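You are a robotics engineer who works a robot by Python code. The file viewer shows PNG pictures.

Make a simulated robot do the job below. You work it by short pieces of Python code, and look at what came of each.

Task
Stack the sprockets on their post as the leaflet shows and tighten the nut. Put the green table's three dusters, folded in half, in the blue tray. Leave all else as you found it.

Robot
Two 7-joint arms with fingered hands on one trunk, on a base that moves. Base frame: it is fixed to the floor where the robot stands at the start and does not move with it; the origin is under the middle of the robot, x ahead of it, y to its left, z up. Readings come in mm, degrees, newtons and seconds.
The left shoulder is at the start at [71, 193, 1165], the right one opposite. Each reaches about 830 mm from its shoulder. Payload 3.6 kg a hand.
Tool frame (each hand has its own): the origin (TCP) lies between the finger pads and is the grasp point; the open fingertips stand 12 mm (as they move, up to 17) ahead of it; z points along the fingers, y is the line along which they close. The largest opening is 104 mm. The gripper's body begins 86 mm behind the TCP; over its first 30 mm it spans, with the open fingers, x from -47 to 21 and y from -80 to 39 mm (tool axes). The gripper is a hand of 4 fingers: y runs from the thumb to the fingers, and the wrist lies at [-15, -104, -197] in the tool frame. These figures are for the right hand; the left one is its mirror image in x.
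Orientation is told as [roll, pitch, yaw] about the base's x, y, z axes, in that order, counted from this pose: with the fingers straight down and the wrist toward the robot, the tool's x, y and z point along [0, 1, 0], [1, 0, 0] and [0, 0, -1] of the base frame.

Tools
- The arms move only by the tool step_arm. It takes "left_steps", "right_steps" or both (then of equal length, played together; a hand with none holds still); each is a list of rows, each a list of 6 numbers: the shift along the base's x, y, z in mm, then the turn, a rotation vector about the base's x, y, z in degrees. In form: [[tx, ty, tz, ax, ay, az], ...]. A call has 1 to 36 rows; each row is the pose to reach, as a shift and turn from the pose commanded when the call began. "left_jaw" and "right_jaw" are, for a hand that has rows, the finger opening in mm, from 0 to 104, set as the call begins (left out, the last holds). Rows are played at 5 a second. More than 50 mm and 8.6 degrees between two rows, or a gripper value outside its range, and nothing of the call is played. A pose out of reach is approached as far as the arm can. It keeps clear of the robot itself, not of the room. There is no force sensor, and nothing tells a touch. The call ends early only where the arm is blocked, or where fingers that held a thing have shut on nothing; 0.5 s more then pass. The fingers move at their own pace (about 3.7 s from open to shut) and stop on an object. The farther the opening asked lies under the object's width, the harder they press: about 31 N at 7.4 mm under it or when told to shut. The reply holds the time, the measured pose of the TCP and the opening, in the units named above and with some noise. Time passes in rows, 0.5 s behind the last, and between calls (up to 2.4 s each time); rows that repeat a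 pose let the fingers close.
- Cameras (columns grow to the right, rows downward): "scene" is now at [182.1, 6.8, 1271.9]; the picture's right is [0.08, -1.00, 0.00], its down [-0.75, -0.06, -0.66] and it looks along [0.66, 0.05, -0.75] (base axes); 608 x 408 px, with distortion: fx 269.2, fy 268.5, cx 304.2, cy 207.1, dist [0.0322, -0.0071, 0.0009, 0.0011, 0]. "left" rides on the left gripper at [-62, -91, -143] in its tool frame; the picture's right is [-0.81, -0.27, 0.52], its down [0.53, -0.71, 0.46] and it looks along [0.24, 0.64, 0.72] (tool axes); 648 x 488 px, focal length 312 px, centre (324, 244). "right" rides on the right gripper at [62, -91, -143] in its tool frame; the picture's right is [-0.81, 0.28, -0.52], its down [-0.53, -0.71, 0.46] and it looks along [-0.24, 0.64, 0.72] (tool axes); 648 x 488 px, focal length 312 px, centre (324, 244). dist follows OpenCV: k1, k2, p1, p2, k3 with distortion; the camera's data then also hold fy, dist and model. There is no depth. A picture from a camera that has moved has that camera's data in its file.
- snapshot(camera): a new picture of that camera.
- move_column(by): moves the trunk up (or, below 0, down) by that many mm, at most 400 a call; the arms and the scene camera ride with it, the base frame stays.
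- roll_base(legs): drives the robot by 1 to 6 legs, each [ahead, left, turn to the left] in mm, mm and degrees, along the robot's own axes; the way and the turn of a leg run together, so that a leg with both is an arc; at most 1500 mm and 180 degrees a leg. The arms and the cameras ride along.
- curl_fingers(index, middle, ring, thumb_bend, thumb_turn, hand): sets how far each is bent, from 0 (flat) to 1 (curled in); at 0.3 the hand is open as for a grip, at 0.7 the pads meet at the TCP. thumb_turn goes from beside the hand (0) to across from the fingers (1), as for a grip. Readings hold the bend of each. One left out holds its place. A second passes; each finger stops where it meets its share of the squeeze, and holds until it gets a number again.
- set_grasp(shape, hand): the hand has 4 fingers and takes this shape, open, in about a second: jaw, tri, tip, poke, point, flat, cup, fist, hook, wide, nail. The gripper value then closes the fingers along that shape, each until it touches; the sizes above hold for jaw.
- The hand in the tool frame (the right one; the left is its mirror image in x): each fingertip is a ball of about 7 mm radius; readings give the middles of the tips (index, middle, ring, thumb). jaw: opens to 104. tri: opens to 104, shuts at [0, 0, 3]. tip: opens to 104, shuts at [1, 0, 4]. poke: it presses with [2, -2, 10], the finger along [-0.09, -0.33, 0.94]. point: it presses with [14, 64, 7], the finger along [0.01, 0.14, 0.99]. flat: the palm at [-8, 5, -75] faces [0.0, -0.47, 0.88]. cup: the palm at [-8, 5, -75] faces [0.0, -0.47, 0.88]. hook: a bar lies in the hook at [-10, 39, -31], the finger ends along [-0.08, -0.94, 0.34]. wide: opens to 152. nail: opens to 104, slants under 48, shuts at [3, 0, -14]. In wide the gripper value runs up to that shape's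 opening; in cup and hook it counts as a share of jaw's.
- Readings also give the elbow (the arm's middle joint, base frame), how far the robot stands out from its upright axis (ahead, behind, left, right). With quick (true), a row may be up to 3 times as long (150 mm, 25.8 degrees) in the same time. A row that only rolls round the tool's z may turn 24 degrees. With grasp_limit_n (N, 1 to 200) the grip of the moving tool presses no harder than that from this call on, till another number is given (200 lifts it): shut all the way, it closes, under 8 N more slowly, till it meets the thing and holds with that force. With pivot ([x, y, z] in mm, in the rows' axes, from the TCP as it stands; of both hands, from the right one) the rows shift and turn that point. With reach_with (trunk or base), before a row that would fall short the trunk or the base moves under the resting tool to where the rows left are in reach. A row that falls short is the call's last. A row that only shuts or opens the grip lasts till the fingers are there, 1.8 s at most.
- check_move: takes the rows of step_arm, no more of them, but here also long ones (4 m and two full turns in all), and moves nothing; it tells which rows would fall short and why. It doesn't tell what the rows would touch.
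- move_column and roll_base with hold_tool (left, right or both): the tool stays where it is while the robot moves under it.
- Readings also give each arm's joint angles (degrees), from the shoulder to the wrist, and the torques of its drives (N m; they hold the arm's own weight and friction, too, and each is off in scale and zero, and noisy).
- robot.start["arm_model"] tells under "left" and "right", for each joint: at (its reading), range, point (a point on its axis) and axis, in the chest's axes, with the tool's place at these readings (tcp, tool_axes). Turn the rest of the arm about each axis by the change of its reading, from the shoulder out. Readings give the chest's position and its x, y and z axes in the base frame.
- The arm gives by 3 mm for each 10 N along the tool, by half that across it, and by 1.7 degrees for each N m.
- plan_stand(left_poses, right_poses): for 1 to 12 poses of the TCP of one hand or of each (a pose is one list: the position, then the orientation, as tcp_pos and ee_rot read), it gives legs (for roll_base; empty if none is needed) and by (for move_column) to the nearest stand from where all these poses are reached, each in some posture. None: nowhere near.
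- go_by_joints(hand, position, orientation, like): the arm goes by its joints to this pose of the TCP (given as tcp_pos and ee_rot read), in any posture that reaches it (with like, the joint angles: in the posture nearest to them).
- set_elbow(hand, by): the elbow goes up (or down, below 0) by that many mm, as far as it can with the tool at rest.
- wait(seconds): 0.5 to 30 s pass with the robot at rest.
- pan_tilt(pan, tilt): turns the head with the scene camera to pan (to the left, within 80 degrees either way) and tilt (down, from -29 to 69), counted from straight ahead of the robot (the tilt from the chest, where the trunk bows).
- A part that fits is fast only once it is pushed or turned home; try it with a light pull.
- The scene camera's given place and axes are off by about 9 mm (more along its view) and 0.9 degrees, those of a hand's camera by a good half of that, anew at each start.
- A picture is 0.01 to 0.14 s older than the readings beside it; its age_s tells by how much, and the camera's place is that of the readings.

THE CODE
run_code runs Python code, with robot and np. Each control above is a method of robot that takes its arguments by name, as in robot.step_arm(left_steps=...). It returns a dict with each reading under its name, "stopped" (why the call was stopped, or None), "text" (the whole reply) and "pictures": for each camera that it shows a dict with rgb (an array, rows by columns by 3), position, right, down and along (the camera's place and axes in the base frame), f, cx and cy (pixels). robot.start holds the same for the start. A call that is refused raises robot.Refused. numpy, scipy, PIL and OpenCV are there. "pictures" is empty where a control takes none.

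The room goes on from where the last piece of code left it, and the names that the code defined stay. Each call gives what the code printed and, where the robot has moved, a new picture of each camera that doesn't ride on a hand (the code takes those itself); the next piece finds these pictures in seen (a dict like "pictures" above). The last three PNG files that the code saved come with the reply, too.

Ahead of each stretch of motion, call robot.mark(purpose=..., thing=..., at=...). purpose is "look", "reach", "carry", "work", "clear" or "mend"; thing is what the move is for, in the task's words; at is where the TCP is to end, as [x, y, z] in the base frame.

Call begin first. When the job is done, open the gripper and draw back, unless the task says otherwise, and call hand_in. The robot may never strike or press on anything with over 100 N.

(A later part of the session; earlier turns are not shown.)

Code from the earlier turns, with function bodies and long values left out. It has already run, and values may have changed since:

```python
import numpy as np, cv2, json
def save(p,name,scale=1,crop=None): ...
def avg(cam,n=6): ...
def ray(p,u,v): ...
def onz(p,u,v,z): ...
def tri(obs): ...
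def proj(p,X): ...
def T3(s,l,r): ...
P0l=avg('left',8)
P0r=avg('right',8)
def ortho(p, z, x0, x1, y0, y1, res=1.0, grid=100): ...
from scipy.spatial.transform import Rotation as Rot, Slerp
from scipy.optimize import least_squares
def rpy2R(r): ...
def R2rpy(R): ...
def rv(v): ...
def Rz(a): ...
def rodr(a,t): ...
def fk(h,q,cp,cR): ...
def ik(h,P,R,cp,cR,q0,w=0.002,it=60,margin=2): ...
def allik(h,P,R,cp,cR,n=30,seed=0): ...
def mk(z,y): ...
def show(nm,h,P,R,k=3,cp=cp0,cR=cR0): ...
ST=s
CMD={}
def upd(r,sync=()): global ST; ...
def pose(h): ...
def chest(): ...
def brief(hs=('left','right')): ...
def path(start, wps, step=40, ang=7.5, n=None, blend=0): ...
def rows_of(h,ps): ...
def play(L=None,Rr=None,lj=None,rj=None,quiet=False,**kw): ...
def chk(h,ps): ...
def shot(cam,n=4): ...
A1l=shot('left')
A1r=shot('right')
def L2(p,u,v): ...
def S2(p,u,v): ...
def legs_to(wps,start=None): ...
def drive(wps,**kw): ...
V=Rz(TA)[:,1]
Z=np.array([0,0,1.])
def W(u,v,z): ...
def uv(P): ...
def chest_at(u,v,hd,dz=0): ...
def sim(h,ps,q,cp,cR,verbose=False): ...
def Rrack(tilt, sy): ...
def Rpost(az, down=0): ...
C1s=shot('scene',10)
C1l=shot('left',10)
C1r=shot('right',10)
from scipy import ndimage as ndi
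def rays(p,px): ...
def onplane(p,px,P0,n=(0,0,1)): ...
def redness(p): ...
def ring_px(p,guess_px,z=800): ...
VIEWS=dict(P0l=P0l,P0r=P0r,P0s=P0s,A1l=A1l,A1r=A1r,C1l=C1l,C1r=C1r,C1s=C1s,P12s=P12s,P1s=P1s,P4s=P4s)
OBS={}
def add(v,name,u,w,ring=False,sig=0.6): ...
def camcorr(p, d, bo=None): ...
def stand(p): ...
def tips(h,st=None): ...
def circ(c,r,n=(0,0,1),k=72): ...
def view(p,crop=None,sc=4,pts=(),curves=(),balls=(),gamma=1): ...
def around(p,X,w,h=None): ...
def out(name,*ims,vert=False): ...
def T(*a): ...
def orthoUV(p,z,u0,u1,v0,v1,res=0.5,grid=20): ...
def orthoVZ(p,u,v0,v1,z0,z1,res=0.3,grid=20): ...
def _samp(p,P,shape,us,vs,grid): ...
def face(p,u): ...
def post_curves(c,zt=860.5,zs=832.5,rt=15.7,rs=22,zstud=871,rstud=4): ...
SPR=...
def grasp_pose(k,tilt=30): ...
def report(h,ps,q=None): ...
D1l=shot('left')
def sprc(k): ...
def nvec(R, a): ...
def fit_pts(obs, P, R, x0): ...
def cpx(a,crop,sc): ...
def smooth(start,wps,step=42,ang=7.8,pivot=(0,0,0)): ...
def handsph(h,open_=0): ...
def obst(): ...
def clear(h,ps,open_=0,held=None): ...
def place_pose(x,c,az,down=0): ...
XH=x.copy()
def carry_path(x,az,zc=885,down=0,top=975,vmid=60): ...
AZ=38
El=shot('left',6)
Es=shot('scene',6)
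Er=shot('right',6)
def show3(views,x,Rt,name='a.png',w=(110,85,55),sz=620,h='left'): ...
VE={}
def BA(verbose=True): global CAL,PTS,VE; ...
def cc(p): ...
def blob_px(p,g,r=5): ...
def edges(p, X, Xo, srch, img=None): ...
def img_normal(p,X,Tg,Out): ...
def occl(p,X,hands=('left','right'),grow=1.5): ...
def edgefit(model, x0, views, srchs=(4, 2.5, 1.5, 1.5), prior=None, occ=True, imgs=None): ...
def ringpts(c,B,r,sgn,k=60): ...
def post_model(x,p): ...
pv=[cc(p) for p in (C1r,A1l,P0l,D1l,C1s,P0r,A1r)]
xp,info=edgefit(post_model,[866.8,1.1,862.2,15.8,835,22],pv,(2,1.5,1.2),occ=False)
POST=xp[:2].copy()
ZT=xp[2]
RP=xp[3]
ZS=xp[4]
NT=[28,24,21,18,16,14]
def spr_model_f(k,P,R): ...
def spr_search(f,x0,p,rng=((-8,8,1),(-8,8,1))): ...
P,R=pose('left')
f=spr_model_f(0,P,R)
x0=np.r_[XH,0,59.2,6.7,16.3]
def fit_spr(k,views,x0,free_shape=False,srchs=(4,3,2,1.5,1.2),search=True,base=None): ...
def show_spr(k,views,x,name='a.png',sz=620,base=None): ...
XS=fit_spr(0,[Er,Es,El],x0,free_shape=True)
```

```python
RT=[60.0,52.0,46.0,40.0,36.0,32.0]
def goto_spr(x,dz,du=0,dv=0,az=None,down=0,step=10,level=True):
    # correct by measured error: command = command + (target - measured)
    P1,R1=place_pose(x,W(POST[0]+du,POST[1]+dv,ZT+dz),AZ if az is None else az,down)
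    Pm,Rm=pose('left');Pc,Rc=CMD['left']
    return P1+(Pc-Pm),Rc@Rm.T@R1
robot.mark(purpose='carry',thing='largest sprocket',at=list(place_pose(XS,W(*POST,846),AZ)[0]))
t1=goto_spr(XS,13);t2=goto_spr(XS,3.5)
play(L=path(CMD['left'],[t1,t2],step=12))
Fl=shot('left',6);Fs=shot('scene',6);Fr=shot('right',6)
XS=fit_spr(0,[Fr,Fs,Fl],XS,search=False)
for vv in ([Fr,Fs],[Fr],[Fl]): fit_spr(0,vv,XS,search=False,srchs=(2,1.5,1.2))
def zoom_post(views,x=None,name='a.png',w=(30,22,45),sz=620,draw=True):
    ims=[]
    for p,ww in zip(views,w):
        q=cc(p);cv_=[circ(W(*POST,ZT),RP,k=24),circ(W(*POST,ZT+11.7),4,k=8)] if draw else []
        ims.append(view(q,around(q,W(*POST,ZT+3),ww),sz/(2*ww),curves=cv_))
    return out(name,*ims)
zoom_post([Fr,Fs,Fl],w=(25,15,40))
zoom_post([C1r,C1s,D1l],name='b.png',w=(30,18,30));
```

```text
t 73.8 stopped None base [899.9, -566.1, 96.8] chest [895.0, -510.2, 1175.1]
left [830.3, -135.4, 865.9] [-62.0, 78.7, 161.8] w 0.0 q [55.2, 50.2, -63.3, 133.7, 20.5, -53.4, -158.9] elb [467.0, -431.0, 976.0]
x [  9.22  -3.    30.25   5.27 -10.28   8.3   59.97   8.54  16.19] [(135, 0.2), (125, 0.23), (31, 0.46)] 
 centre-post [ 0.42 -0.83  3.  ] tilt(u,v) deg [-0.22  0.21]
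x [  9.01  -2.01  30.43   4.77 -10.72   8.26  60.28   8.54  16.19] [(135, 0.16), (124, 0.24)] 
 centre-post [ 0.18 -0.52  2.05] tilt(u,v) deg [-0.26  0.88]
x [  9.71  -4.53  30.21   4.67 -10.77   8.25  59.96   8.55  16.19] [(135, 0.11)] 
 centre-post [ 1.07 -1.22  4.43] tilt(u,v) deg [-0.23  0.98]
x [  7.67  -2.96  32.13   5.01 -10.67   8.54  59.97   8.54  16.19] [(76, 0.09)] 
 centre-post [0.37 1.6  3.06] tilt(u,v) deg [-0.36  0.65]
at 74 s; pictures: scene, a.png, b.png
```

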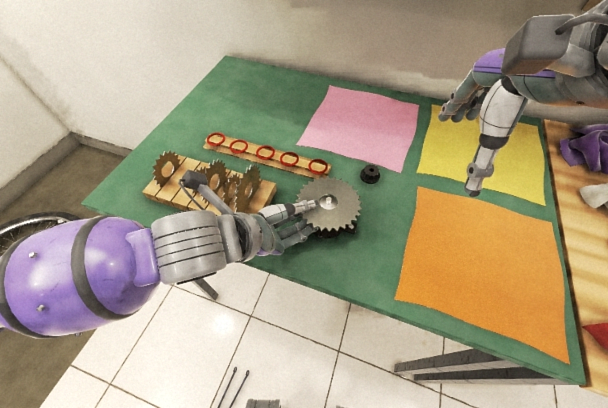

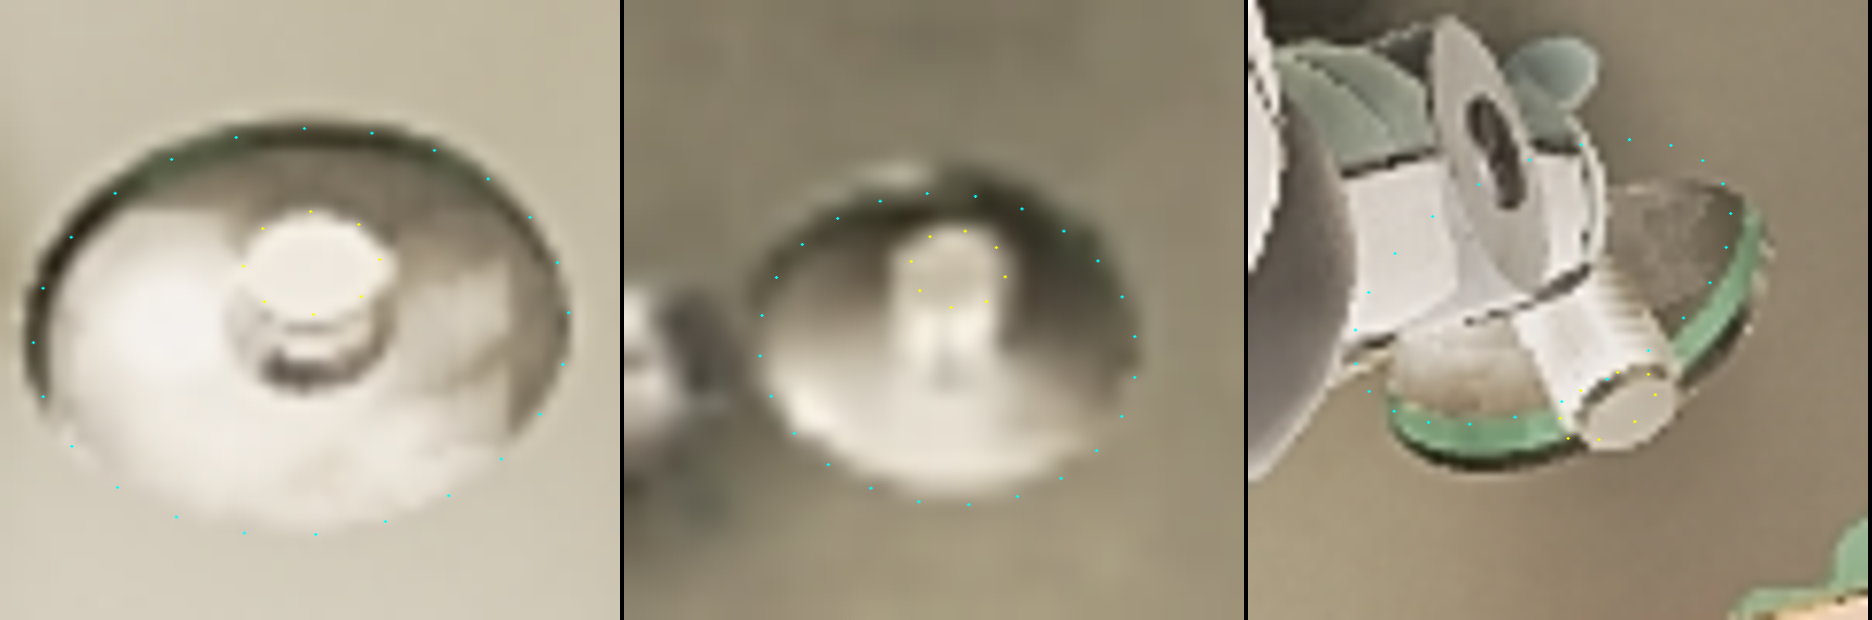

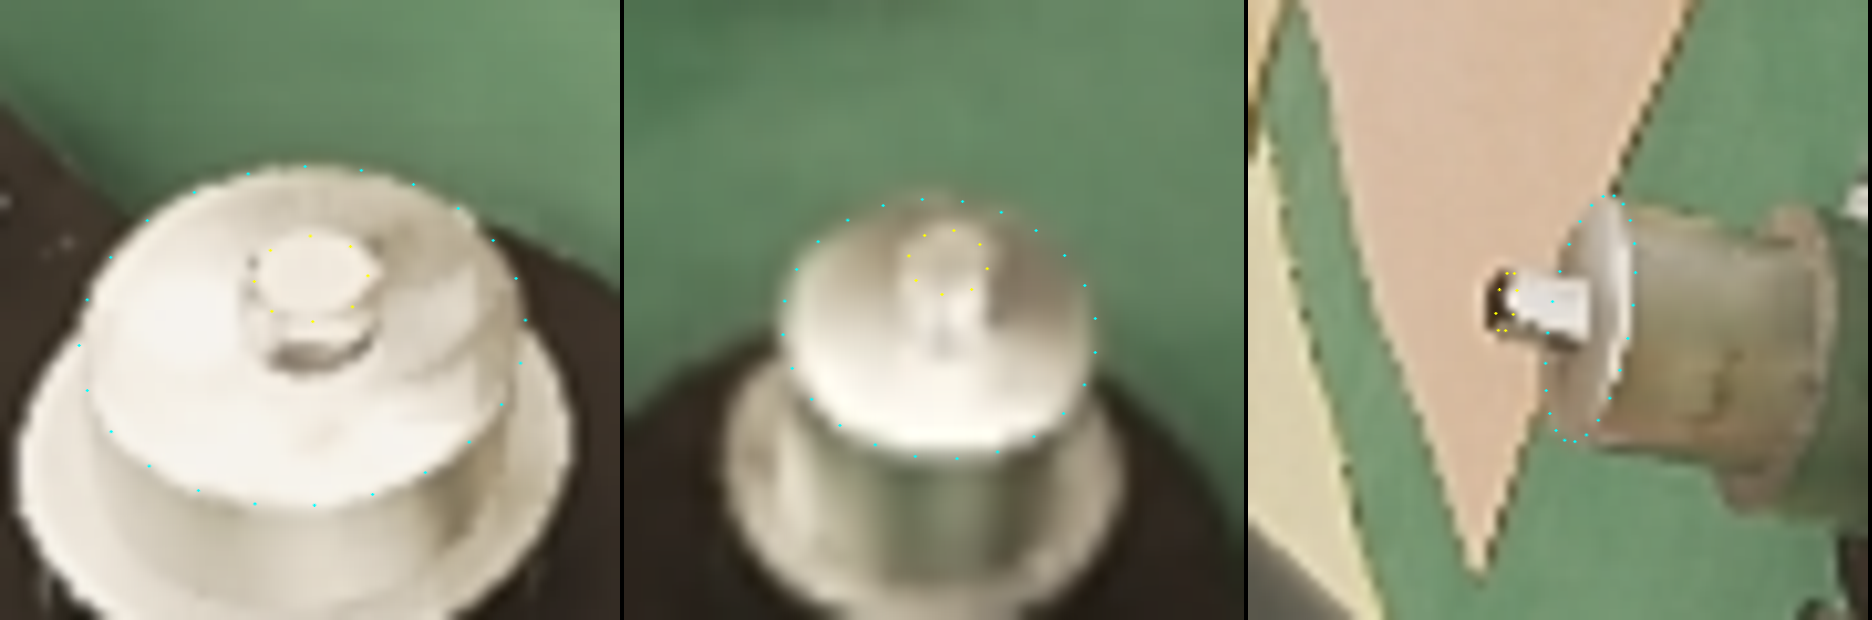

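```python
Pc,Rc=CMD['left'];d=W(-0.3,0.6,0)
play(L=[(Pc+d-Z*1,Rc),(Pc+d-Z*3.5,Rc),(Pc+d-Z*6,Rc),(Pc+d-Z*9,Rc)])
print(ST['left_fingertips'],ST['left_joint torques'])
Fl=shot('left',4);Fs=shot('scene',4);Fr=shot('right',4)
X2=fit_spr(0,[Fr,Fs,Fl],XS,search=False)
X2l=fit_spr(0,[Fl],XS,search=False)
zoom_post([Fr,Fs,Fl],w=(25,15,40),draw=False);
```

```text
t 75.1 stopped None base [899.9, -566.1, 96.8] chest [895.0, -510.2, 1175.0]
left [830.2, -134.4, 856.8] [-61.7, 78.7, 162.1] w 0.0 q [54.6, 49.9, -63.7, 132.3, 19.7, -52.0, -159.1] elb [468.0, -433.0, 973.0]
[[-5.3, 5.1, 4.1], [11.7, 3.9, 3.1], [26.7, 2.2, 0.3], [0.2, -6.2, 2.3]] [7.49, 4.66, 5.71, 5.05, -0.5, 0.73, -0.06]
x [ 9.33 -1.41 30.21  5.35 -7.18  8.13 60.17  8.54 15.15] [(137, 0.16), (113, 0.19), (29, 0.66)] 
 centre-post [-0.06  0.1  -7.69] tilt(u,v) deg [ 2.18 -1.7 ]
x [ 9.54 -2.21 29.1   6.5  -5.57  5.67 59.97  8.54 16.19] [(57, 0.23)] 
 centre-post [-0.43 -0.93 -6.84] tilt(u,v) deg [ 2.72 -3.59]
at 75 s; pictures: scene, a.png
```

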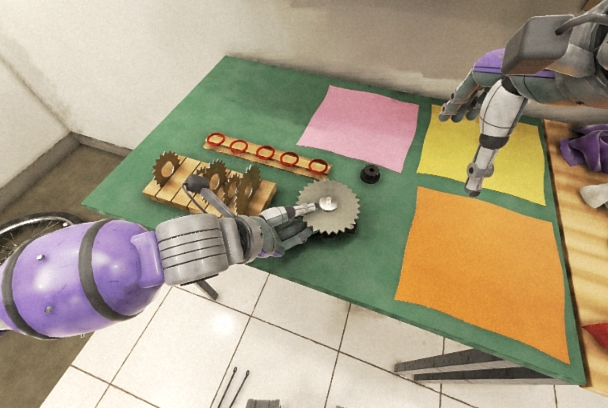

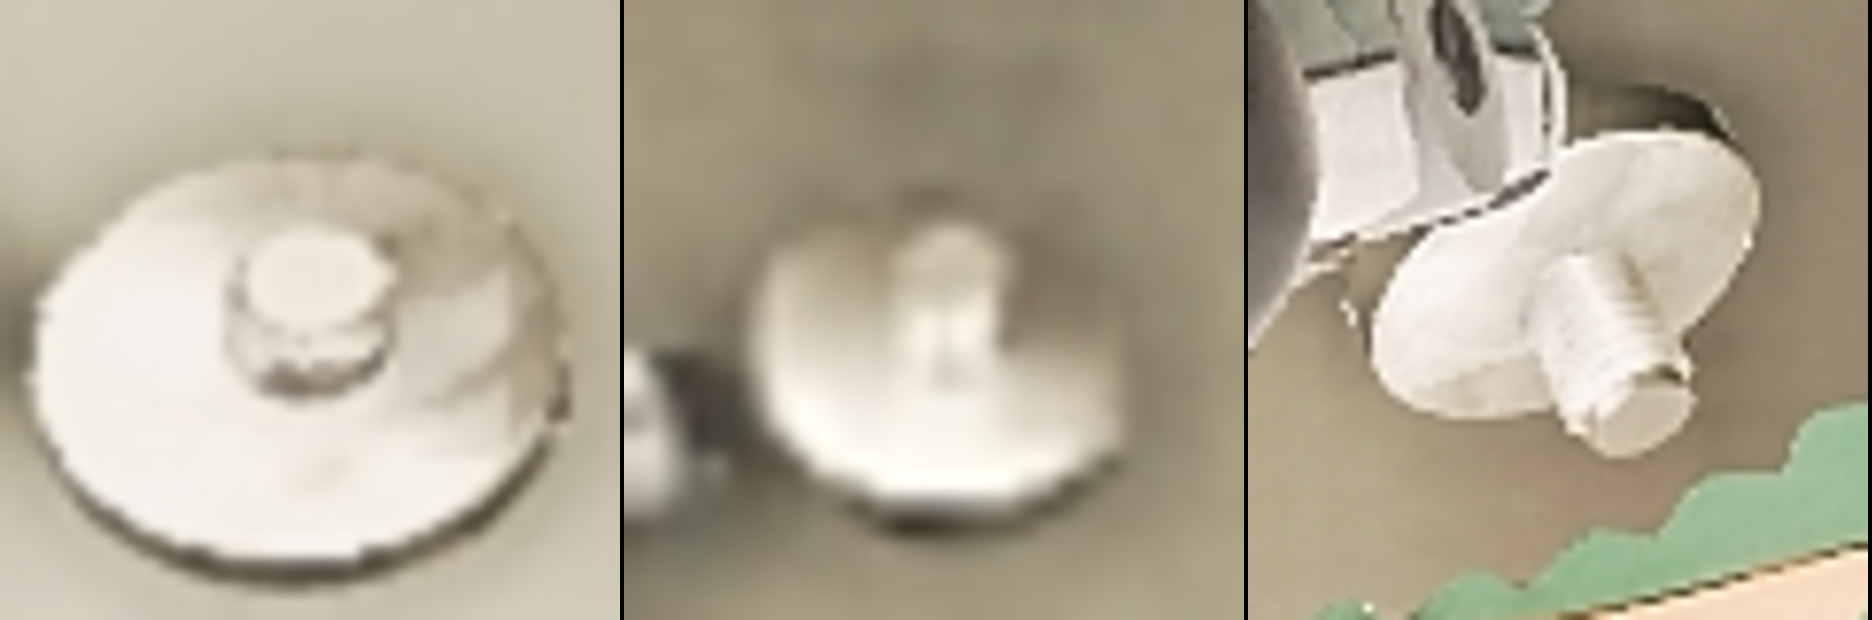

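```python
Pc,Rc=CMD['left'];dirh=Rpost(AZ)[:,2]
p_low=(Pc-Z*4,Rc);p_out=(Pc-Z*2-dirh*50,Rc)
Pg,Rg,ct=grasp_pose(1,35);pre=(Pg-Rg[:,2]*50,Rg)
def back_path(start,pre,open_=22):
    P,R=start;sl=Slerp([0,1],Rot.from_matrix([R,pre[1]]));a=uv(P);b=uv(pre[0])
    return smooth(start,[(W(a[0]-5,a[1]+25,a[2]+45),sl(0.1).as_matrix()),(W((a[0]+b[0])/2,20,975),sl(0.5).as_matrix()),(pre[0]-pre[1][:,2]*12+Z*15+V*10,sl(0.9).as_matrix()),pre])
po=path(CMD['left'],[p_low,p_out],step=14);q=report('left',po);clear('left',po,14)
pb=back_path(p_out,pre);report('left',pb,q);clear('left',pb,22);chk('left',po+pb)
```

```text
n 5 worst 0.0 margin 6 q [  49.   60.  -62.  138.   17.  -46. -157.] maxdq 3.0 elb [ 499. -407. 1003.] min elb z 971.0
clear hand-rack 17 hand-table 9 hand-post 5 | disc-rack 999 disc-post 999
n 17 worst 0.0 margin 4 q [ 45.  65. -23. 132.  87. -56. -72.] maxdq 8.0 elb [ 480. -420. 1039.] min elb z 1006.0
clear hand-rack 25 hand-table 41 hand-post 42 | disc-rack 999 disc-post 999
every row is in reach
left fingertips at the last pose, as now bent (base frame): [[706.0, -170.0, 913.0], [707.0, -156.0, 923.0], [708.0, -145.0, 936.0], [696.0, -165.0, 918.0]]
at 75 s; pictures: scene
```

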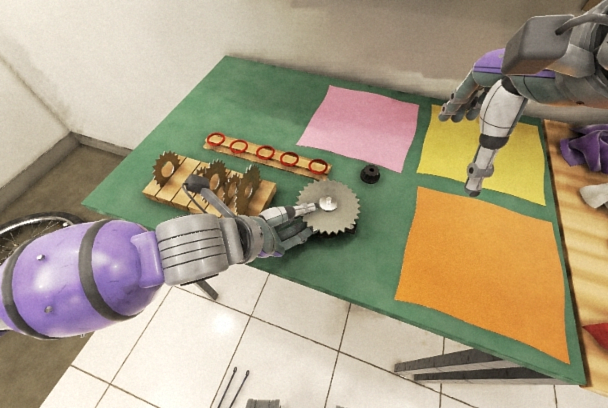

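```python
play(L=[p_low],quiet=True)
robot.mark(purpose='clear',thing='largest sprocket',at=list(p_out[0]))
play(L=[p_low,p_low]+path(p_low,[p_out],step=12),lj=16)
Gl=shot('left',4);Gs=shot('scene',4);Gr=shot('right',4)
def seat_check(k,views,name='a.png',z=None):
    zc=ZS+1+5*k if z is None else z;base=(W(*POST,zc),Rpost(0))
    x=fit_spr(k,views,np.r_[0,0,0,0,0,0,RT[k],8.54,16.19],base=base);print('seat dz expected',round(zc-ZT,1));show_spr(k,views,x,name,base=base);return x
seat_check(0,[Gr,Gs,Gl]);
```

```text
t 78.5 stopped None base [899.9, -566.1, 96.8] chest [895.0, -510.1, 1174.7]
left [794.8, -169.9, 855.0] [-62.0, 78.7, 161.9] w 18.3 q [50.8, 60.7, -64.8, 137.7, 15.8, -45.5, -154.9] elb [435.0, -468.0, 1008.0]
x [ 0.58  0.73 -0.68  0.18 -0.39  9.14 60.02  8.53 16.19] [(147, 0.15), (137, 0.25), (57, 0.61)] 
 centre-post [  0.58  -0.68 -26.65] tilt(u,v) deg [-0.39 -0.18]
seat dz expected -25.9
at 78 s; pictures: scene, a.png
```

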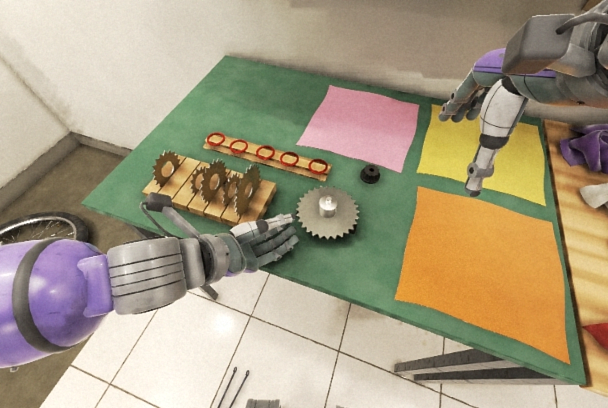

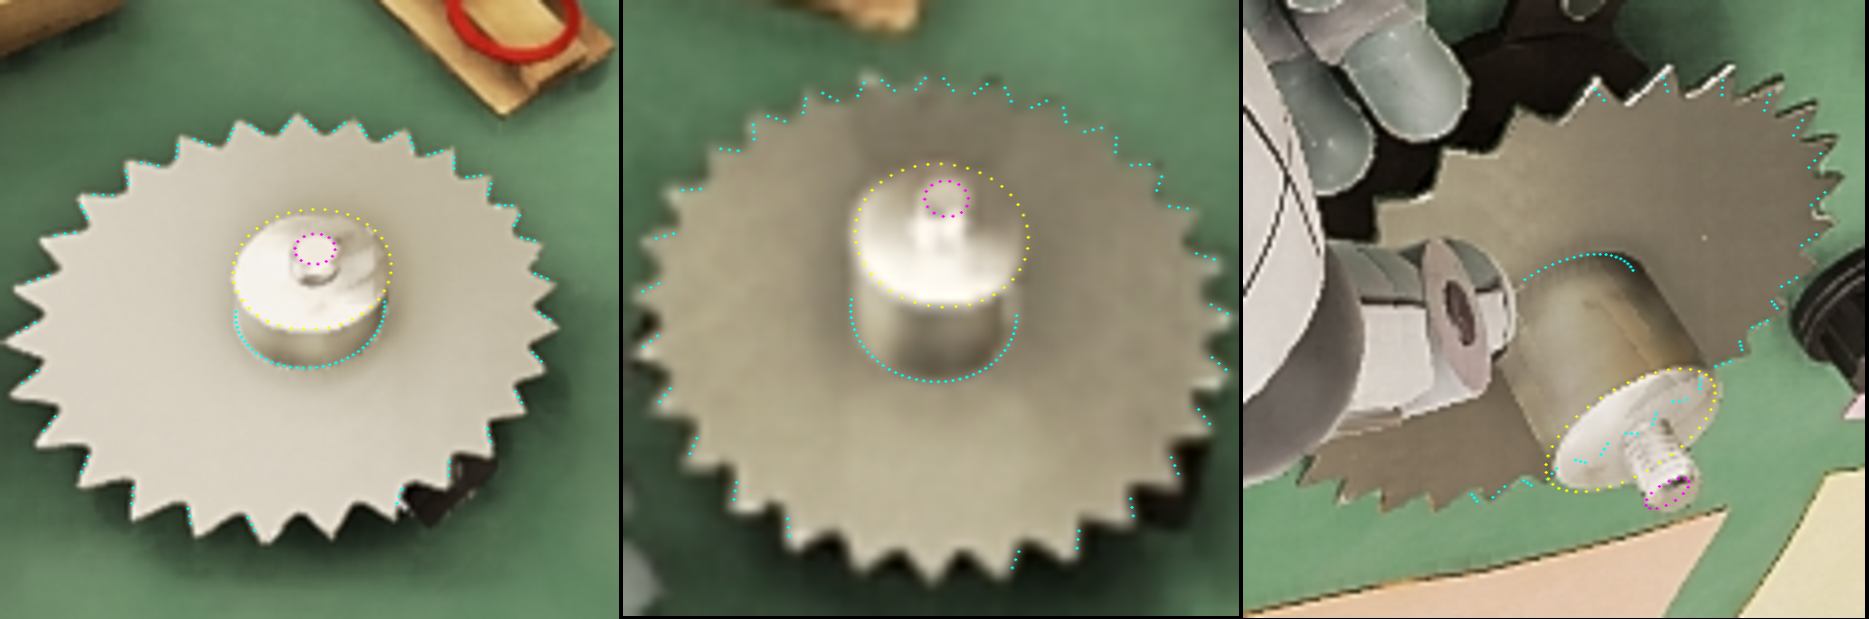

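```python
def Rdown(yaw,tilt=0): # yaw: tool y turned from +V toward -U ; tilt about tool y
    y=Rz(yaw)@V;return mk(-Z,y)@rv([0,tilt,0])
for yaw in (25,40):
    print('yaw',yaw)
    for i in (4,2,1,0):
        c=PTS['ring%d'%i];ps=path(CMD['right'],[(c+Z*60,Rdown(yaw)),(c+Z*3,Rdown(yaw))]);report('right',ps)
    report('right',path(CMD['right'],[(W(*POST,900),Rdown(yaw)),(W(*POST,850),Rdown(yaw))]))
chk('right',[(PTS['ring%d'%i]+Z*3,Rdown(40)) for i in (4,3,2,1,0)]);
```

```text
yaw 25
n 9 worst 0.0 margin 7 q [  82.   19.  -69.   91. -154.   75. -124.] maxdq 9.0 elb [1148.  -52.  995.] min elb z 995.0
n 12 worst 0.0 margin 5 q [  89.   -4.  -74.   62. -154.   69. -123.] maxdq 12.0 elb [1020.  -62. 1023.] min elb z 1023.0
n 13 worst 0.1 margin 1 q [  94.  -22.  -74.   34. -152.   59. -127.] maxdq 19.0 elb [ 936. -101. 1057.] min elb z 1047.0
n 15 worst 45.4 margin 1 q [  96.  -22.  -86.   31. -143.   52. -120.] maxdq 19.0 elb [ 933.  -92. 1085.] min elb z 1053.0
n 7 worst 0.0 margin 4 q [  78.   29.  -72.  124. -157.   93. -111.] maxdq 6.0 elb [1207.  -65.  988.] min elb z 988.0
yaw 40
n 9 worst 0.0 margin 7 q [  82.   22.  -67.   91. -146.   67. -142.] maxdq 9.0 elb [1163.  -52.  995.] min elb z 995.0
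n 12 worst 0.0 margin 6 q [  89.   -1.  -72.   64. -147.   62. -141.] maxdq 12.0 elb [1037.  -56. 1020.] min elb z 1020.0
n 13 worst 0.1 margin 5 q [  93.  -17.  -72.   38. -145.   54. -145.] maxdq 17.0 elb [ 956.  -87. 1050.] min elb z 1045.0
n 15 worst 38.1 margin 1 q [  97.  -22.  -83.   28. -137.   45. -140.] maxdq 21.0 elb [ 933.  -94. 1083.] min elb z 1051.0
n 7 worst 0.0 margin 4 q [  76.   33.  -69.  124. -151.   82. -127.] maxdq 5.0 elb [1229.  -72.  989.] min elb z 989.0
right hand would fall short: row 5 (row 5: joint 2 at its end (1 is at the shoulder); short by 44.0 mm and 0.0 degrees; the last pose is in reach with the trunk moved by -300.0 mm; with reach_with the robot looks for a place from which the rows are in reach)
right fingertips at the last pose, as now bent (base frame): [[536.0, 83.0, 814.0], [550.0, 93.0, 813.0], [564.0, 102.0, 817.0], [603.0, -13.0, 815.0]]
at 78 s; pictures: scene
```

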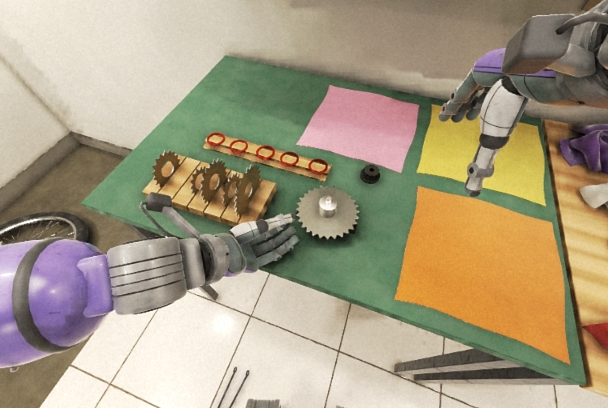

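```python
def hand_gap(L,Rr,lo=22,ro=50):
    n=max(len(L),len(Rr));L=L+[L[-1]]*(n-len(L));Rr=Rr+[Rr[-1]]*(n-len(Rr));m=999
    a,b=handsph('left',lo),handsph('right',ro)
    for (P,R),(P2,R2) in zip(L,Rr):
        m=min(m,(np.linalg.norm((a[:,:3]@R.T+P)[:,None]-(b[:,:3]@R2.T+P2)[None],axis=2)-a[:,3:]-b[:,3][None]).min())
    print('hand gap %.0f'%m)
YAW=40;Rd=Rdown(YAW);c=PTS['ring4']
robot.mark(purpose='reach',thing='first spacer (right hand), second sprocket (left hand)',at=list(c+Z*35))
r=upd(robot.set_grasp(shape='nail',hand='right'));print(ST['right_fingertips'],ST['right_gripper_width'],ST['right_bend'])
pb=back_path(CMD['left'],pre)
pr=smooth(CMD['right'],[(W(900,110,965),Rdown(30)),(c+Z*70,Rd),(c+Z*35,Rd)],step=20,ang=4)
print(len(pb),len(pr));hand_gap(pb,pr);clear('right',pr,50)
play(L=pb,Rr=pr,lj=22,rj=48)
print(ST['right_fingertips'],ST['right_bend'])
Hl=shot('left',4);Hs=shot('scene',4);Hr=shot('right',4)
out('l.png',view(cc(Hl),None,2,balls=tips('right'),pts=[[PTS[n] for n in PTS]],curves=sprc(1)))
out('r.png',view(cc(Hr),None,2,balls=tips('right'),pts=[[PTS[n] for n in PTS]]))
```

```text
[[-0.6, 58.0, 2.6], [-8.2, -2.7, -41.8], [-25.4, -7.2, -52.7], [-0.2, -59.9, 2.4]] 99.1 [0.31, 0.9, 0.93, 0.3, 0.97]
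17 16
hand gap 63
clear hand-rack 96 hand-table 38 hand-post 58 | disc-rack 999 disc-post 999
t 83.2 stopped None base [899.9, -566.1, 96.8] chest [894.9, -510.5, 1175.7]
left [700.4, -166.4, 920.1] [34.9, 0.0, -8.1] w 21.4 q [49.0, 68.6, -28.4, 131.7, 88.5, -52.4, -72.5] elb [410.0, -481.0, 1057.0]
right [820.4, 2.0, 848.8] [0.0, 0.2, 122.0] w 48.8 q [88.4, 23.4, -71.4, 93.4, -140.9, 68.2, -138.1] elb [1151.0, -198.0, 1026.0]
[[1.0, 31.0, -13.4], [-9.4, -3.7, -47.2], [-24.3, -7.1, -55.1], [1.2, -32.5, -13.8]] [0.59, 0.93, 0.95, 0.39, 1.0]
at 83 s; pictures: scene, l.png, r.png
```

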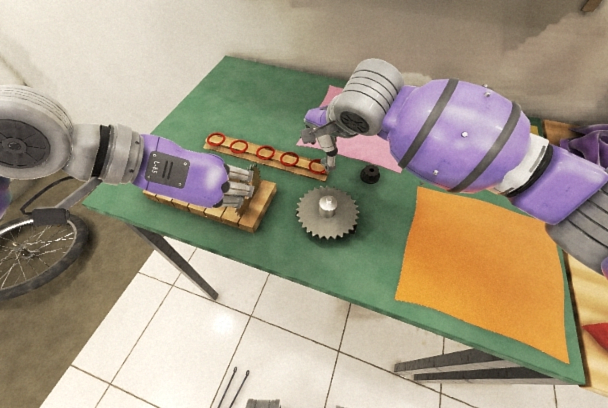

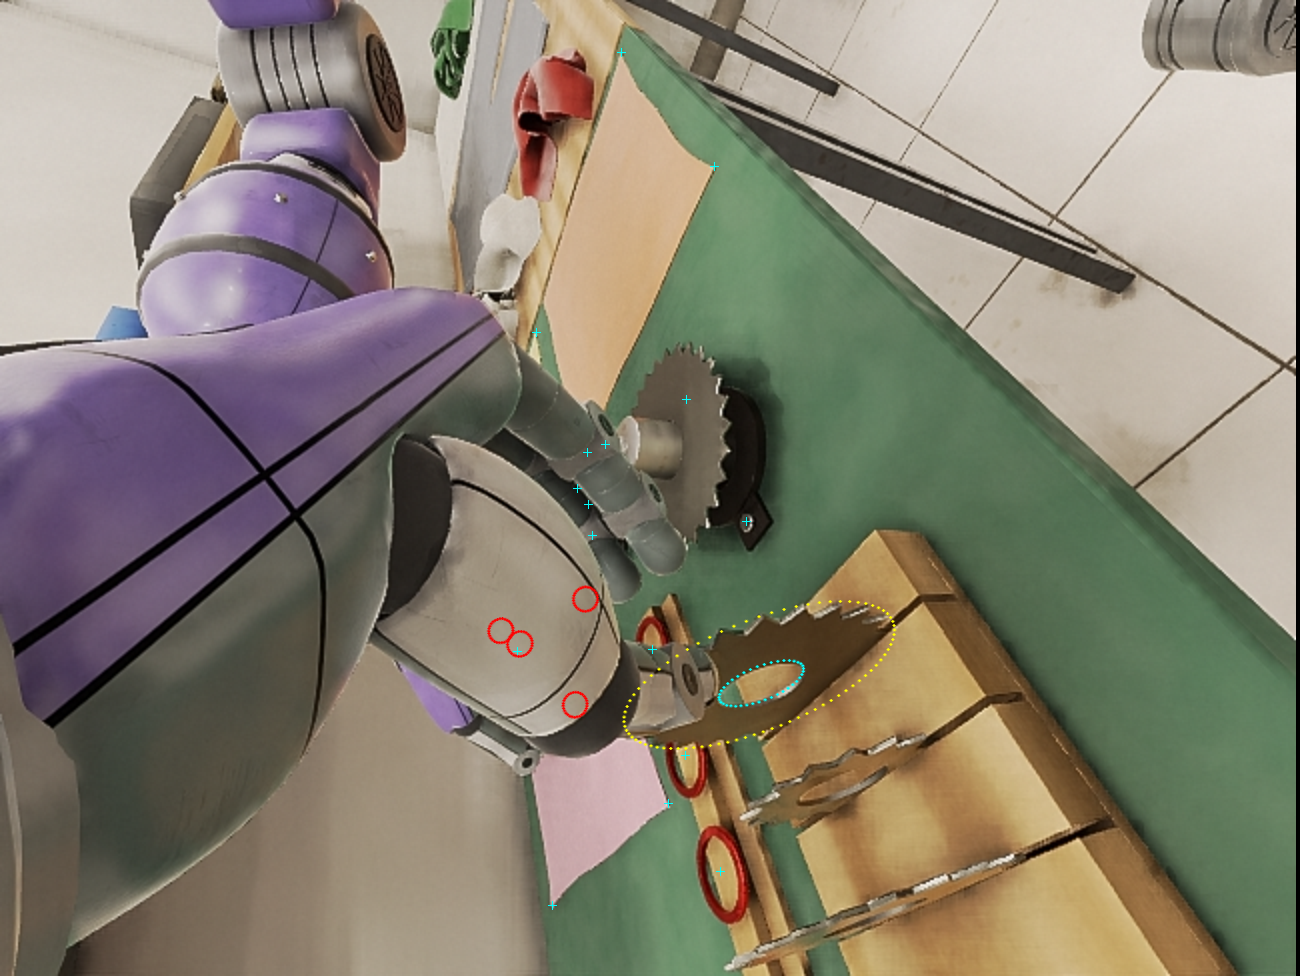

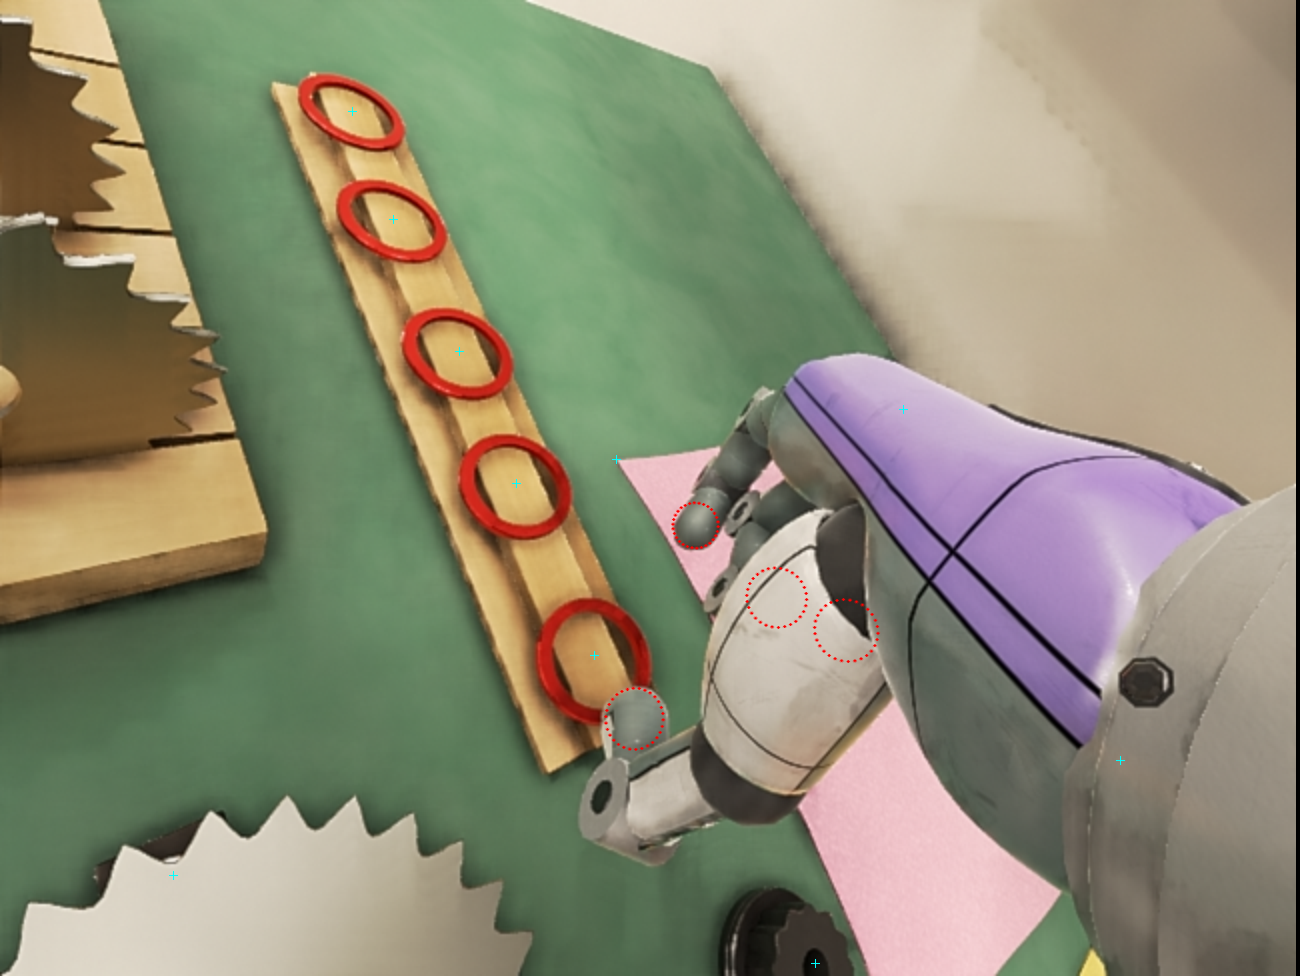

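```python
VIEWS['Hr']=Hr;VIEWS['Hl']=Hl
for i,g in enumerate([(352,112),(392,220),(457,353),(515,486)]): add('Hr','ring%d'%i,*g,ring=True)
add('Hr','pinkFL',615,459);add('Hl','ring2',722,874,ring=True);add('Hl','orFL',714,167);add('Hl','pinkFL',669,804);add('Hl','pinkBL',553,906);add('Hl','screwL',747,523)
stud0=PTS['stud'].copy();r40=PTS['ring4'].copy()
BA(False);print('shift',uv(PTS['stud']-stud0),uv(PTS['ring4']-r40))
def refit_post():
    global POST,ZT,ZS,RP
    pv=[cc(p) for p in (C1r,A1l,P0l,D1l,C1s,P0r,A1r)]
    xp,info=edgefit(post_model,[*POST,ZT,16,ZS,21.5],pv,(2,1.5,1.2),occ=False)
    with np.printoptions(precision=2):print(xp,info)
    POST=xp[:2].copy();ZT=xp[2];ZS=xp[4]
refit_post();RP=15.7
c=PTS['ring4'];mid=np.array([1.1,-0.75,-13.6+2.5])
Pgr=c-Rd@mid
robot.mark(purpose='reach',thing='first spacer',at=list(Pgr))
play(Rr=path(CMD['right'],[(Pgr+Z*12,Rd,18),(Pgr,Rd,6)]))
I0=shot('right',3)
play(Rr=[(Pgr,Rd)],rj=0,grasp_limit_n=5)
print(ST['right_fingertips'],ST['right_bend'])
I1=shot('right',3)
out('r.png',view(cc(I0),(230,200,420,440),4,balls=tips('right')[[0,3]]),view(cc(I1),(230,200,420,440),4,balls=tips('right')[[0,3]]))
```

```text
rms 0.5272478100971677
left [-1.96  0.88 11.32 -0.11 -0.33 -0.19  0.  ] +- [0.54 0.47 0.83 0.07 0.08 0.08 0.03]
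right [ 2.45 -5.43 -4.98  0.57 -0.4  -0.28 -0.  ] +- [0.73 0.67 0.97 0.09 0.09 0.09 0.03]
scene [-4.74 -4.54  2.52  0.65  0.2   0.22  0.  ] +- [1.09 0.99 1.07 0.09 0.1  0.08 0.03]
nut [924.  138.4 821.7] [0.8 0.8 1. ]
orFL [1017.5 -107.2  800.8] [1.2 0.7 1. ]
ring0 [560.9 117.1 813.5] [0.5 0.6 0.8]
ring4 [812.3 116.6 813.5] [0.5 0.6 0.8]
stud [866.7   1.3 873. ] [0.6 0.6 0.9]
shift [-0.   0.2 -0.2] [ 0.   0.2 -0.3]
[866.71   0.56 861.22  16.18 834.29  21.34] [(89, 0.11), (90, 0.17), (66, 0.14), (89, 0.41), (85, 0.14), (93, 0.19), (91, 0.15)]
t 84.3 stopped None base [899.9, -566.1, 96.8] chest [895.0, -510.2, 1174.9]
right [821.0, 3.6, 802.5] [0.0, 0.2, 122.0] w 48.8 q [84.1, 22.3, -72.3, 88.9, -144.7, 62.9, -138.9] elb [1146.0, -209.0, 1004.0]
t 85.6 stopped None base [899.9, -566.1, 96.8] chest [895.0, -510.2, 1174.9]
right [821.3, 3.7, 802.8] [0.0, 0.2, 122.0] w 35.5 q [84.1, 22.3, -72.3, 89.0, -144.7, 63.0, -138.9] elb [1147.0, -208.0, 1004.0]
[[2.1, 25.2, -13.8], [-9.2, -2.6, -52.5], [-25.4, -6.8, -60.4], [2.2, -26.7, -15.7]] [0.68, 0.96, 0.98, 0.45, 1.0]
at 86 s; pictures: scene, r.png
```

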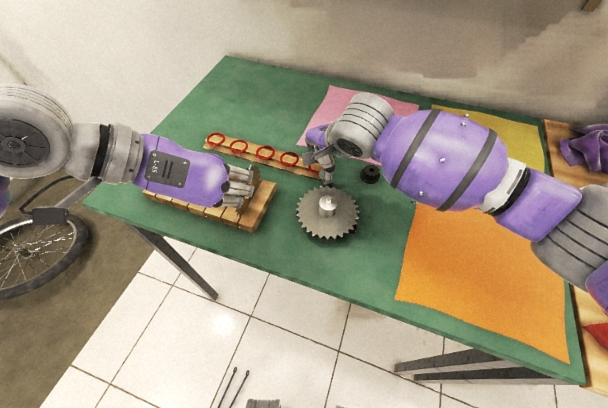

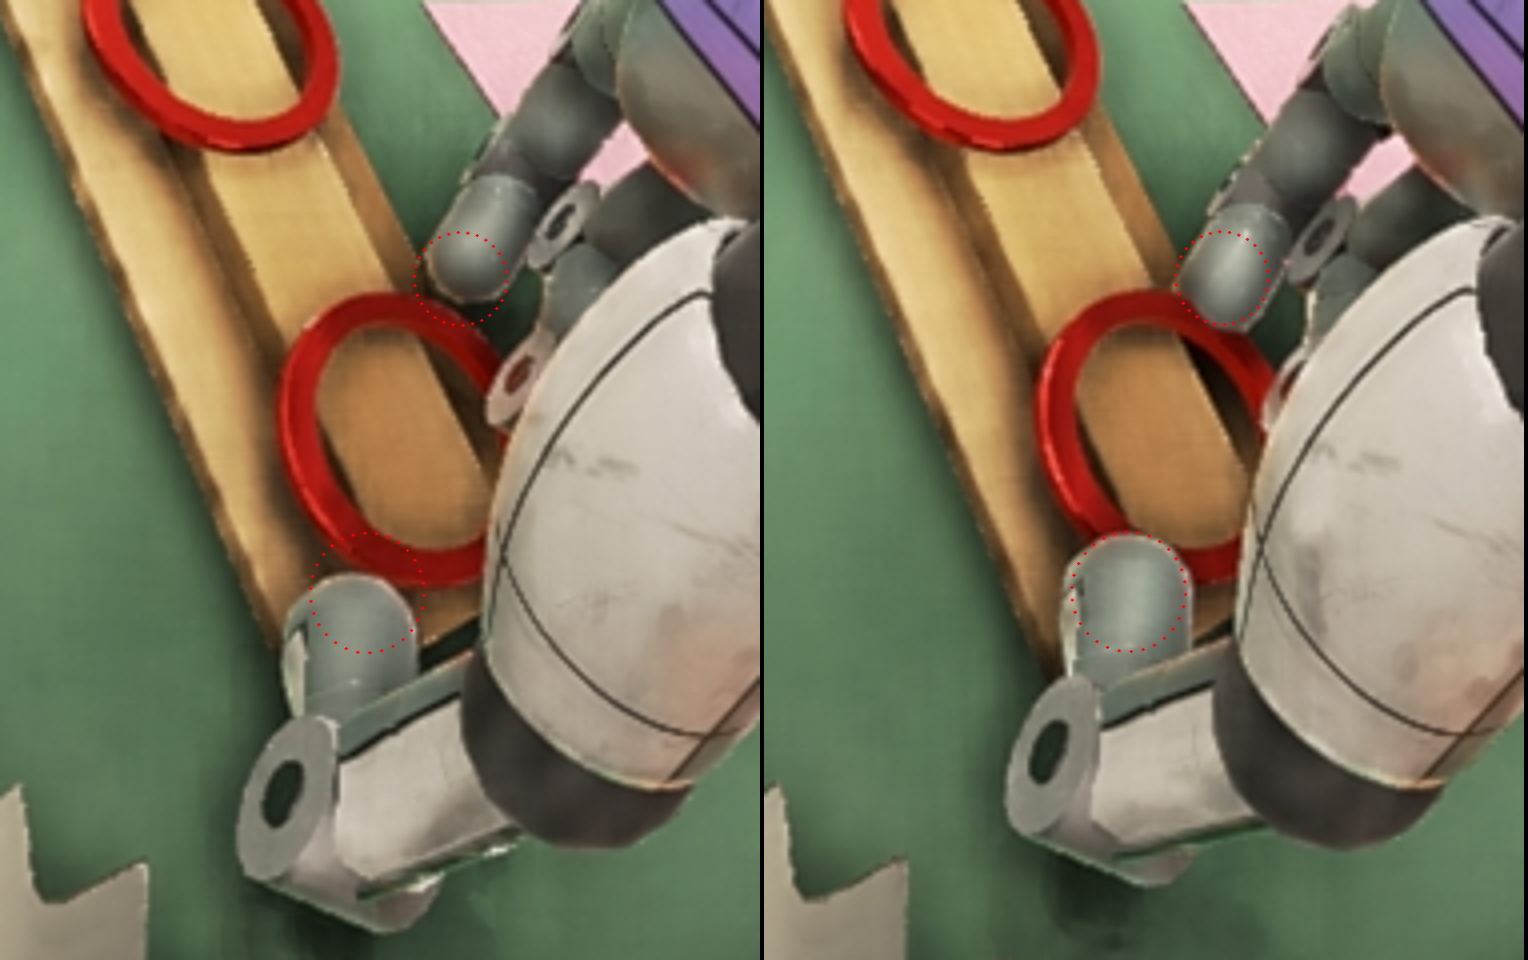

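```python
robot.mark(purpose='carry',thing='first spacer',at=list(W(*POST,835)))
play(Rr=path(CMD['right'],[(Pgr+Z*24,Rd,8)]))
print(ST['right_fingertips'])
I2=shot('right',4)
RO,RI,RH=20.5,16.3,3.0
def ring_model_f(P,R):
    def f(x,p):
        Rb=R@rv([x[3],x[4],0]);n=-Rb[:,2];B=Rb[:,:2];c=P+R@x[:3];sg=np.sign((p['position']-c)@n);o=[]
        for r,s_ in ((x[5],1),(x[6],-1)):
            X,Tg,O=ringpts(c,B,r,s_,72);v=p['position']-X;v/=np.linalg.norm(v,axis=1,keepdims=True)
            X=X+n*sg*(x[7]/2)*np.where((v*O).sum(1)>0,-1,1)[:,None];o.append((X,Tg,O))
        return np.vstack([a[0] for a in o]),np.vstack([a[1] for a in o]),np.vstack([a[2] for a in o]),np.ones(144,bool)
    return f
def redimg(p):
    a=np.asarray(p['rgb'],float);return np.clip((a[...,0]-1.25*a[...,1])/(a[...,0]+a[...,1]+25)*400,-20,120)
def fit_ring(views,x0,free=False,base=None,srchs=(6,4,2.5,1.5,1.2),h='right',pr=(20,20,20,20,20),quiet=False):
    P,R=base or pose(h);f0=ring_model_f(P,R);vs=[cc(p) for p in views];im=[redimg(p) for p in views]
    tp=np.vstack([tips('left'),tips('right')])
    def f(x,p):
        X,Tg,O,use=f0(x,p)
        if 'use' not in p or p.get('xx') is not x and False: pass
        j=[i for i,q in enumerate(vs) if q is p][0];n=img_normal(p,X,Tg,O);q=proj(p,X)-n*1.5
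        o=p['position'];d=X-o;L=np.linalg.norm(d,axis=1);d/=L[:,None];C=tp-o;t=d@C.T;pe=np.sqrt(np.maximum((C**2).sum(1)-t**2,0))
        return X,Tg,O,~((pe<8.5)&(t<L[:,None]+2)).any(1)
    x=np.array(x0,float);prior=(x.copy(),np.r_[pr,[.5,.5,.5] if free else [.03,.03,.03]])
    for sr in srchs:
        D=[]
        for p,a in zip(vs,im):
            X,Tg,O,use=f(x,p);n=img_normal(p,X,Tg,O);q=proj(p,X);s_=np.arange(-sr-1,sr+1.01,.25);S=q[:,None]+n[:,None]*s_[None,:,None]
            pf=ndi.map_coordinates(a,[S[...,1],S[...,0]],order=1,mode='nearest');g=-ndi.gaussian_filter1d(pf,2,axis=1,order=1,mode='nearest')*4
            w=g*np.exp(-.5*(s_/(1.3*sr))**2);w[:,:3]=0;w[:,-3:]=0;i=np.clip(w.argmax(1),1,len(s_)-2);k=np.arange(len(i))
            i=np.clip(np.where(g[k,i+1]>g[k,i],i+1,np.where(g[k,i-1]>g[k,i],i-1,i)),1,len(s_)-2)
            den=g[k,i-1]-2*g[k,i]+g[k,i+1];d=s_[i]+.25*np.clip(.5*(g[k,i-1]-g[k,i+1])/np.where(den<-1e-9,den,-1e9),-1,1)
            D.append((p,q+n*d[:,None],n,use&(g[k,i]>14)))
        def res(x): return np.concatenate([(((proj(p,f0(x,p)[0])-e)*n).sum(1))[ok]/.25 for p,e,n,ok in D]+[(x-prior[0])/prior[1]*3])
        x=least_squares(res,x,loss='cauchy',f_scale=max(1,sr)).x
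    info=[(int(ok.sum()),round(float(np.median(np.abs(((proj(p,f0(x,p)[0])-e)*n).sum(1)[ok]))),2) if ok.any() else None) for p,e,n,ok in D]
    c=P+R@x[:3];n=-(R@rv([x[3],x[4],0]))[:,2]
    if not quiet:
        with np.printoptions(precision=2): print('x',x,info,'\n centre-post',uv(c)-np.r_[POST,ZT],'tilt(u,v)',np.degrees(uv(n)[:2]))
    return x
def show_ring(views,x,name='a.png',base=None,h='right',sz=620,mm=34):
    P,R=base or pose(h);f=ring_model_f(P,R);c=P+R@x[:3];ims=[]
    for p in views:
        q=cc(p);ww=mm*q['f']/((c-q['position'])@q['along'])
        ims.append(view(q,around(q,c,ww),sz/(2*ww),curves=[f(x,q)[0][::2],circ(W(*POST,ZT),RP,k=30),circ(W(*POST,ZT+11.7),4,k=10)]))
    out(name,*ims)
# ring size from a spacer that lies still
xr=fit_ring([Hr,El,C1l,C1r,I0],[0,0,0,0,0,RO,RI,RH],free=True,base=(PTS['ring3'],Rd),srchs=(2.5,1.5,1.2))
RO,RI,RH=xr[5:]
XR=fit_ring([I2],np.r_[mid,0,0,RO,RI,RH]);show_ring([I2],XR)
```

```text
t 86.7 stopped None base [899.9, -566.1, 96.8] chest [895.0, -510.2, 1174.9]
right [821.4, 3.4, 827.0] [0.0, 0.1, 122.0] w 34.7 q [86.2, 22.9, -71.5, 91.5, -142.8, 65.9, -138.7] elb [1149.0, -203.0, 1015.0]
[[2.1, 24.2, -13.7], [-8.7, -1.4, -57.5], [-24.6, -5.2, -64.0], [2.3, -25.9, -15.3]]
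x [-0.11  0.1   0.02  0.34  0.67 20.92 16.07  2.73] [(144, 0.33), (79, 0.16), (144, 0.23), (144, 0.28), (144, 0.33)] 
 centre-post [-121.18  115.89  -47.72] tilt(u,v) [0.29 0.69]
x [ 1.57 -0.96 -9.95 -3.17  5.96 20.92 16.32  2.73] [(107, 0.09)] 
 centre-post [-54.37 115.39 -24.27] tilt(u,v) [6.53 1.47]
at 87 s; pictures: scene, a.png
```

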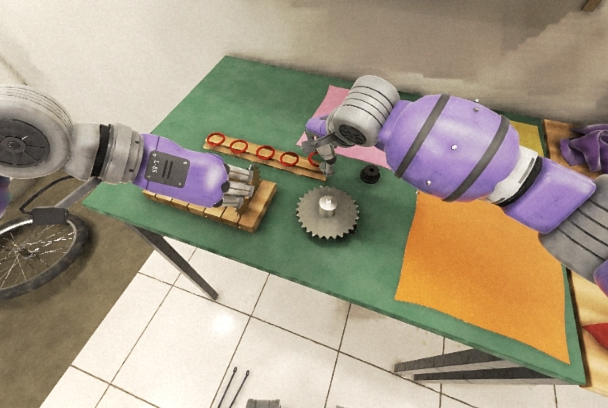

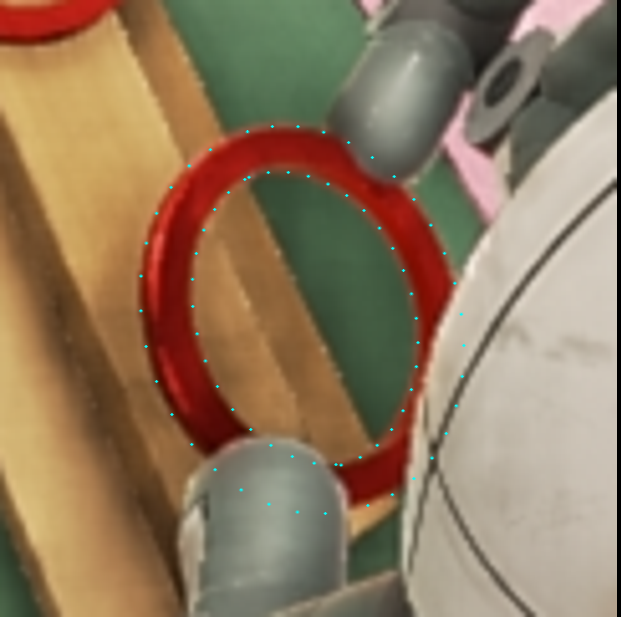

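```python
RI=16.25
def ring_pose(x,c,yaw=None):
    R=Rdown(YAW if yaw is None else yaw)@rv([x[3],x[4],0]).T;return np.array(c)-R@x[:3],R
def goto_ring(x,dz,du=0,dv=0,h='right',yaw=None):
    P1,R1=ring_pose(x,W(POST[0]+du,POST[1]+dv,ZT+dz),yaw);Pm,Rm=pose(h);Pc,Rc=CMD[h]
    return P1+(Pc-Pm),Rc@Rm.T@R1
t1=ring_pose(XR,W(*POST,ZT+24));t2=ring_pose(XR,W(*POST,ZT+8))
pr=smooth(CMD['right'],[(CMD['right'][0]*.8+t1[0]*.2+Z*40,Rd),t1],step=28)+path(t1,[t2],step=8)
hand_gap([CMD['left']],pr,22,36)
play(Rr=pr);print(ST['right_fingertips'])
Jr=shot('right',4);Jl=shot('left',4);Js=shot('scene',4)
XR=fit_ring([Jr],XR);show_ring([Jr,Jl,Js],XR)
```

```text
hand gap 64
t 88.6 stopped None base [899.9, -566.1, 96.8] chest [895.1, -510.4, 1175.7]
right [860.8, -119.0, 858.9] [-5.9, 3.1, 121.7] w 34.7 q [84.5, 30.8, -75.2, 122.7, -148.1, 88.3, -124.6] elb [1191.0, -217.0, 1016.0]
[[2.1, 24.2, -13.7], [-8.7, -1.4, -57.5], [-24.6, -5.2, -64.0], [2.3, -25.9, -15.3]]
x [  1.93  -1.45 -10.51  -3.34   7.44  20.92  16.31   2.73] [(108, 0.24)] 
 centre-post [ 0.54 -1.21  8.  ] tilt(u,v) [1.34 0.81]
at 89 s; pictures: scene, a.png
```

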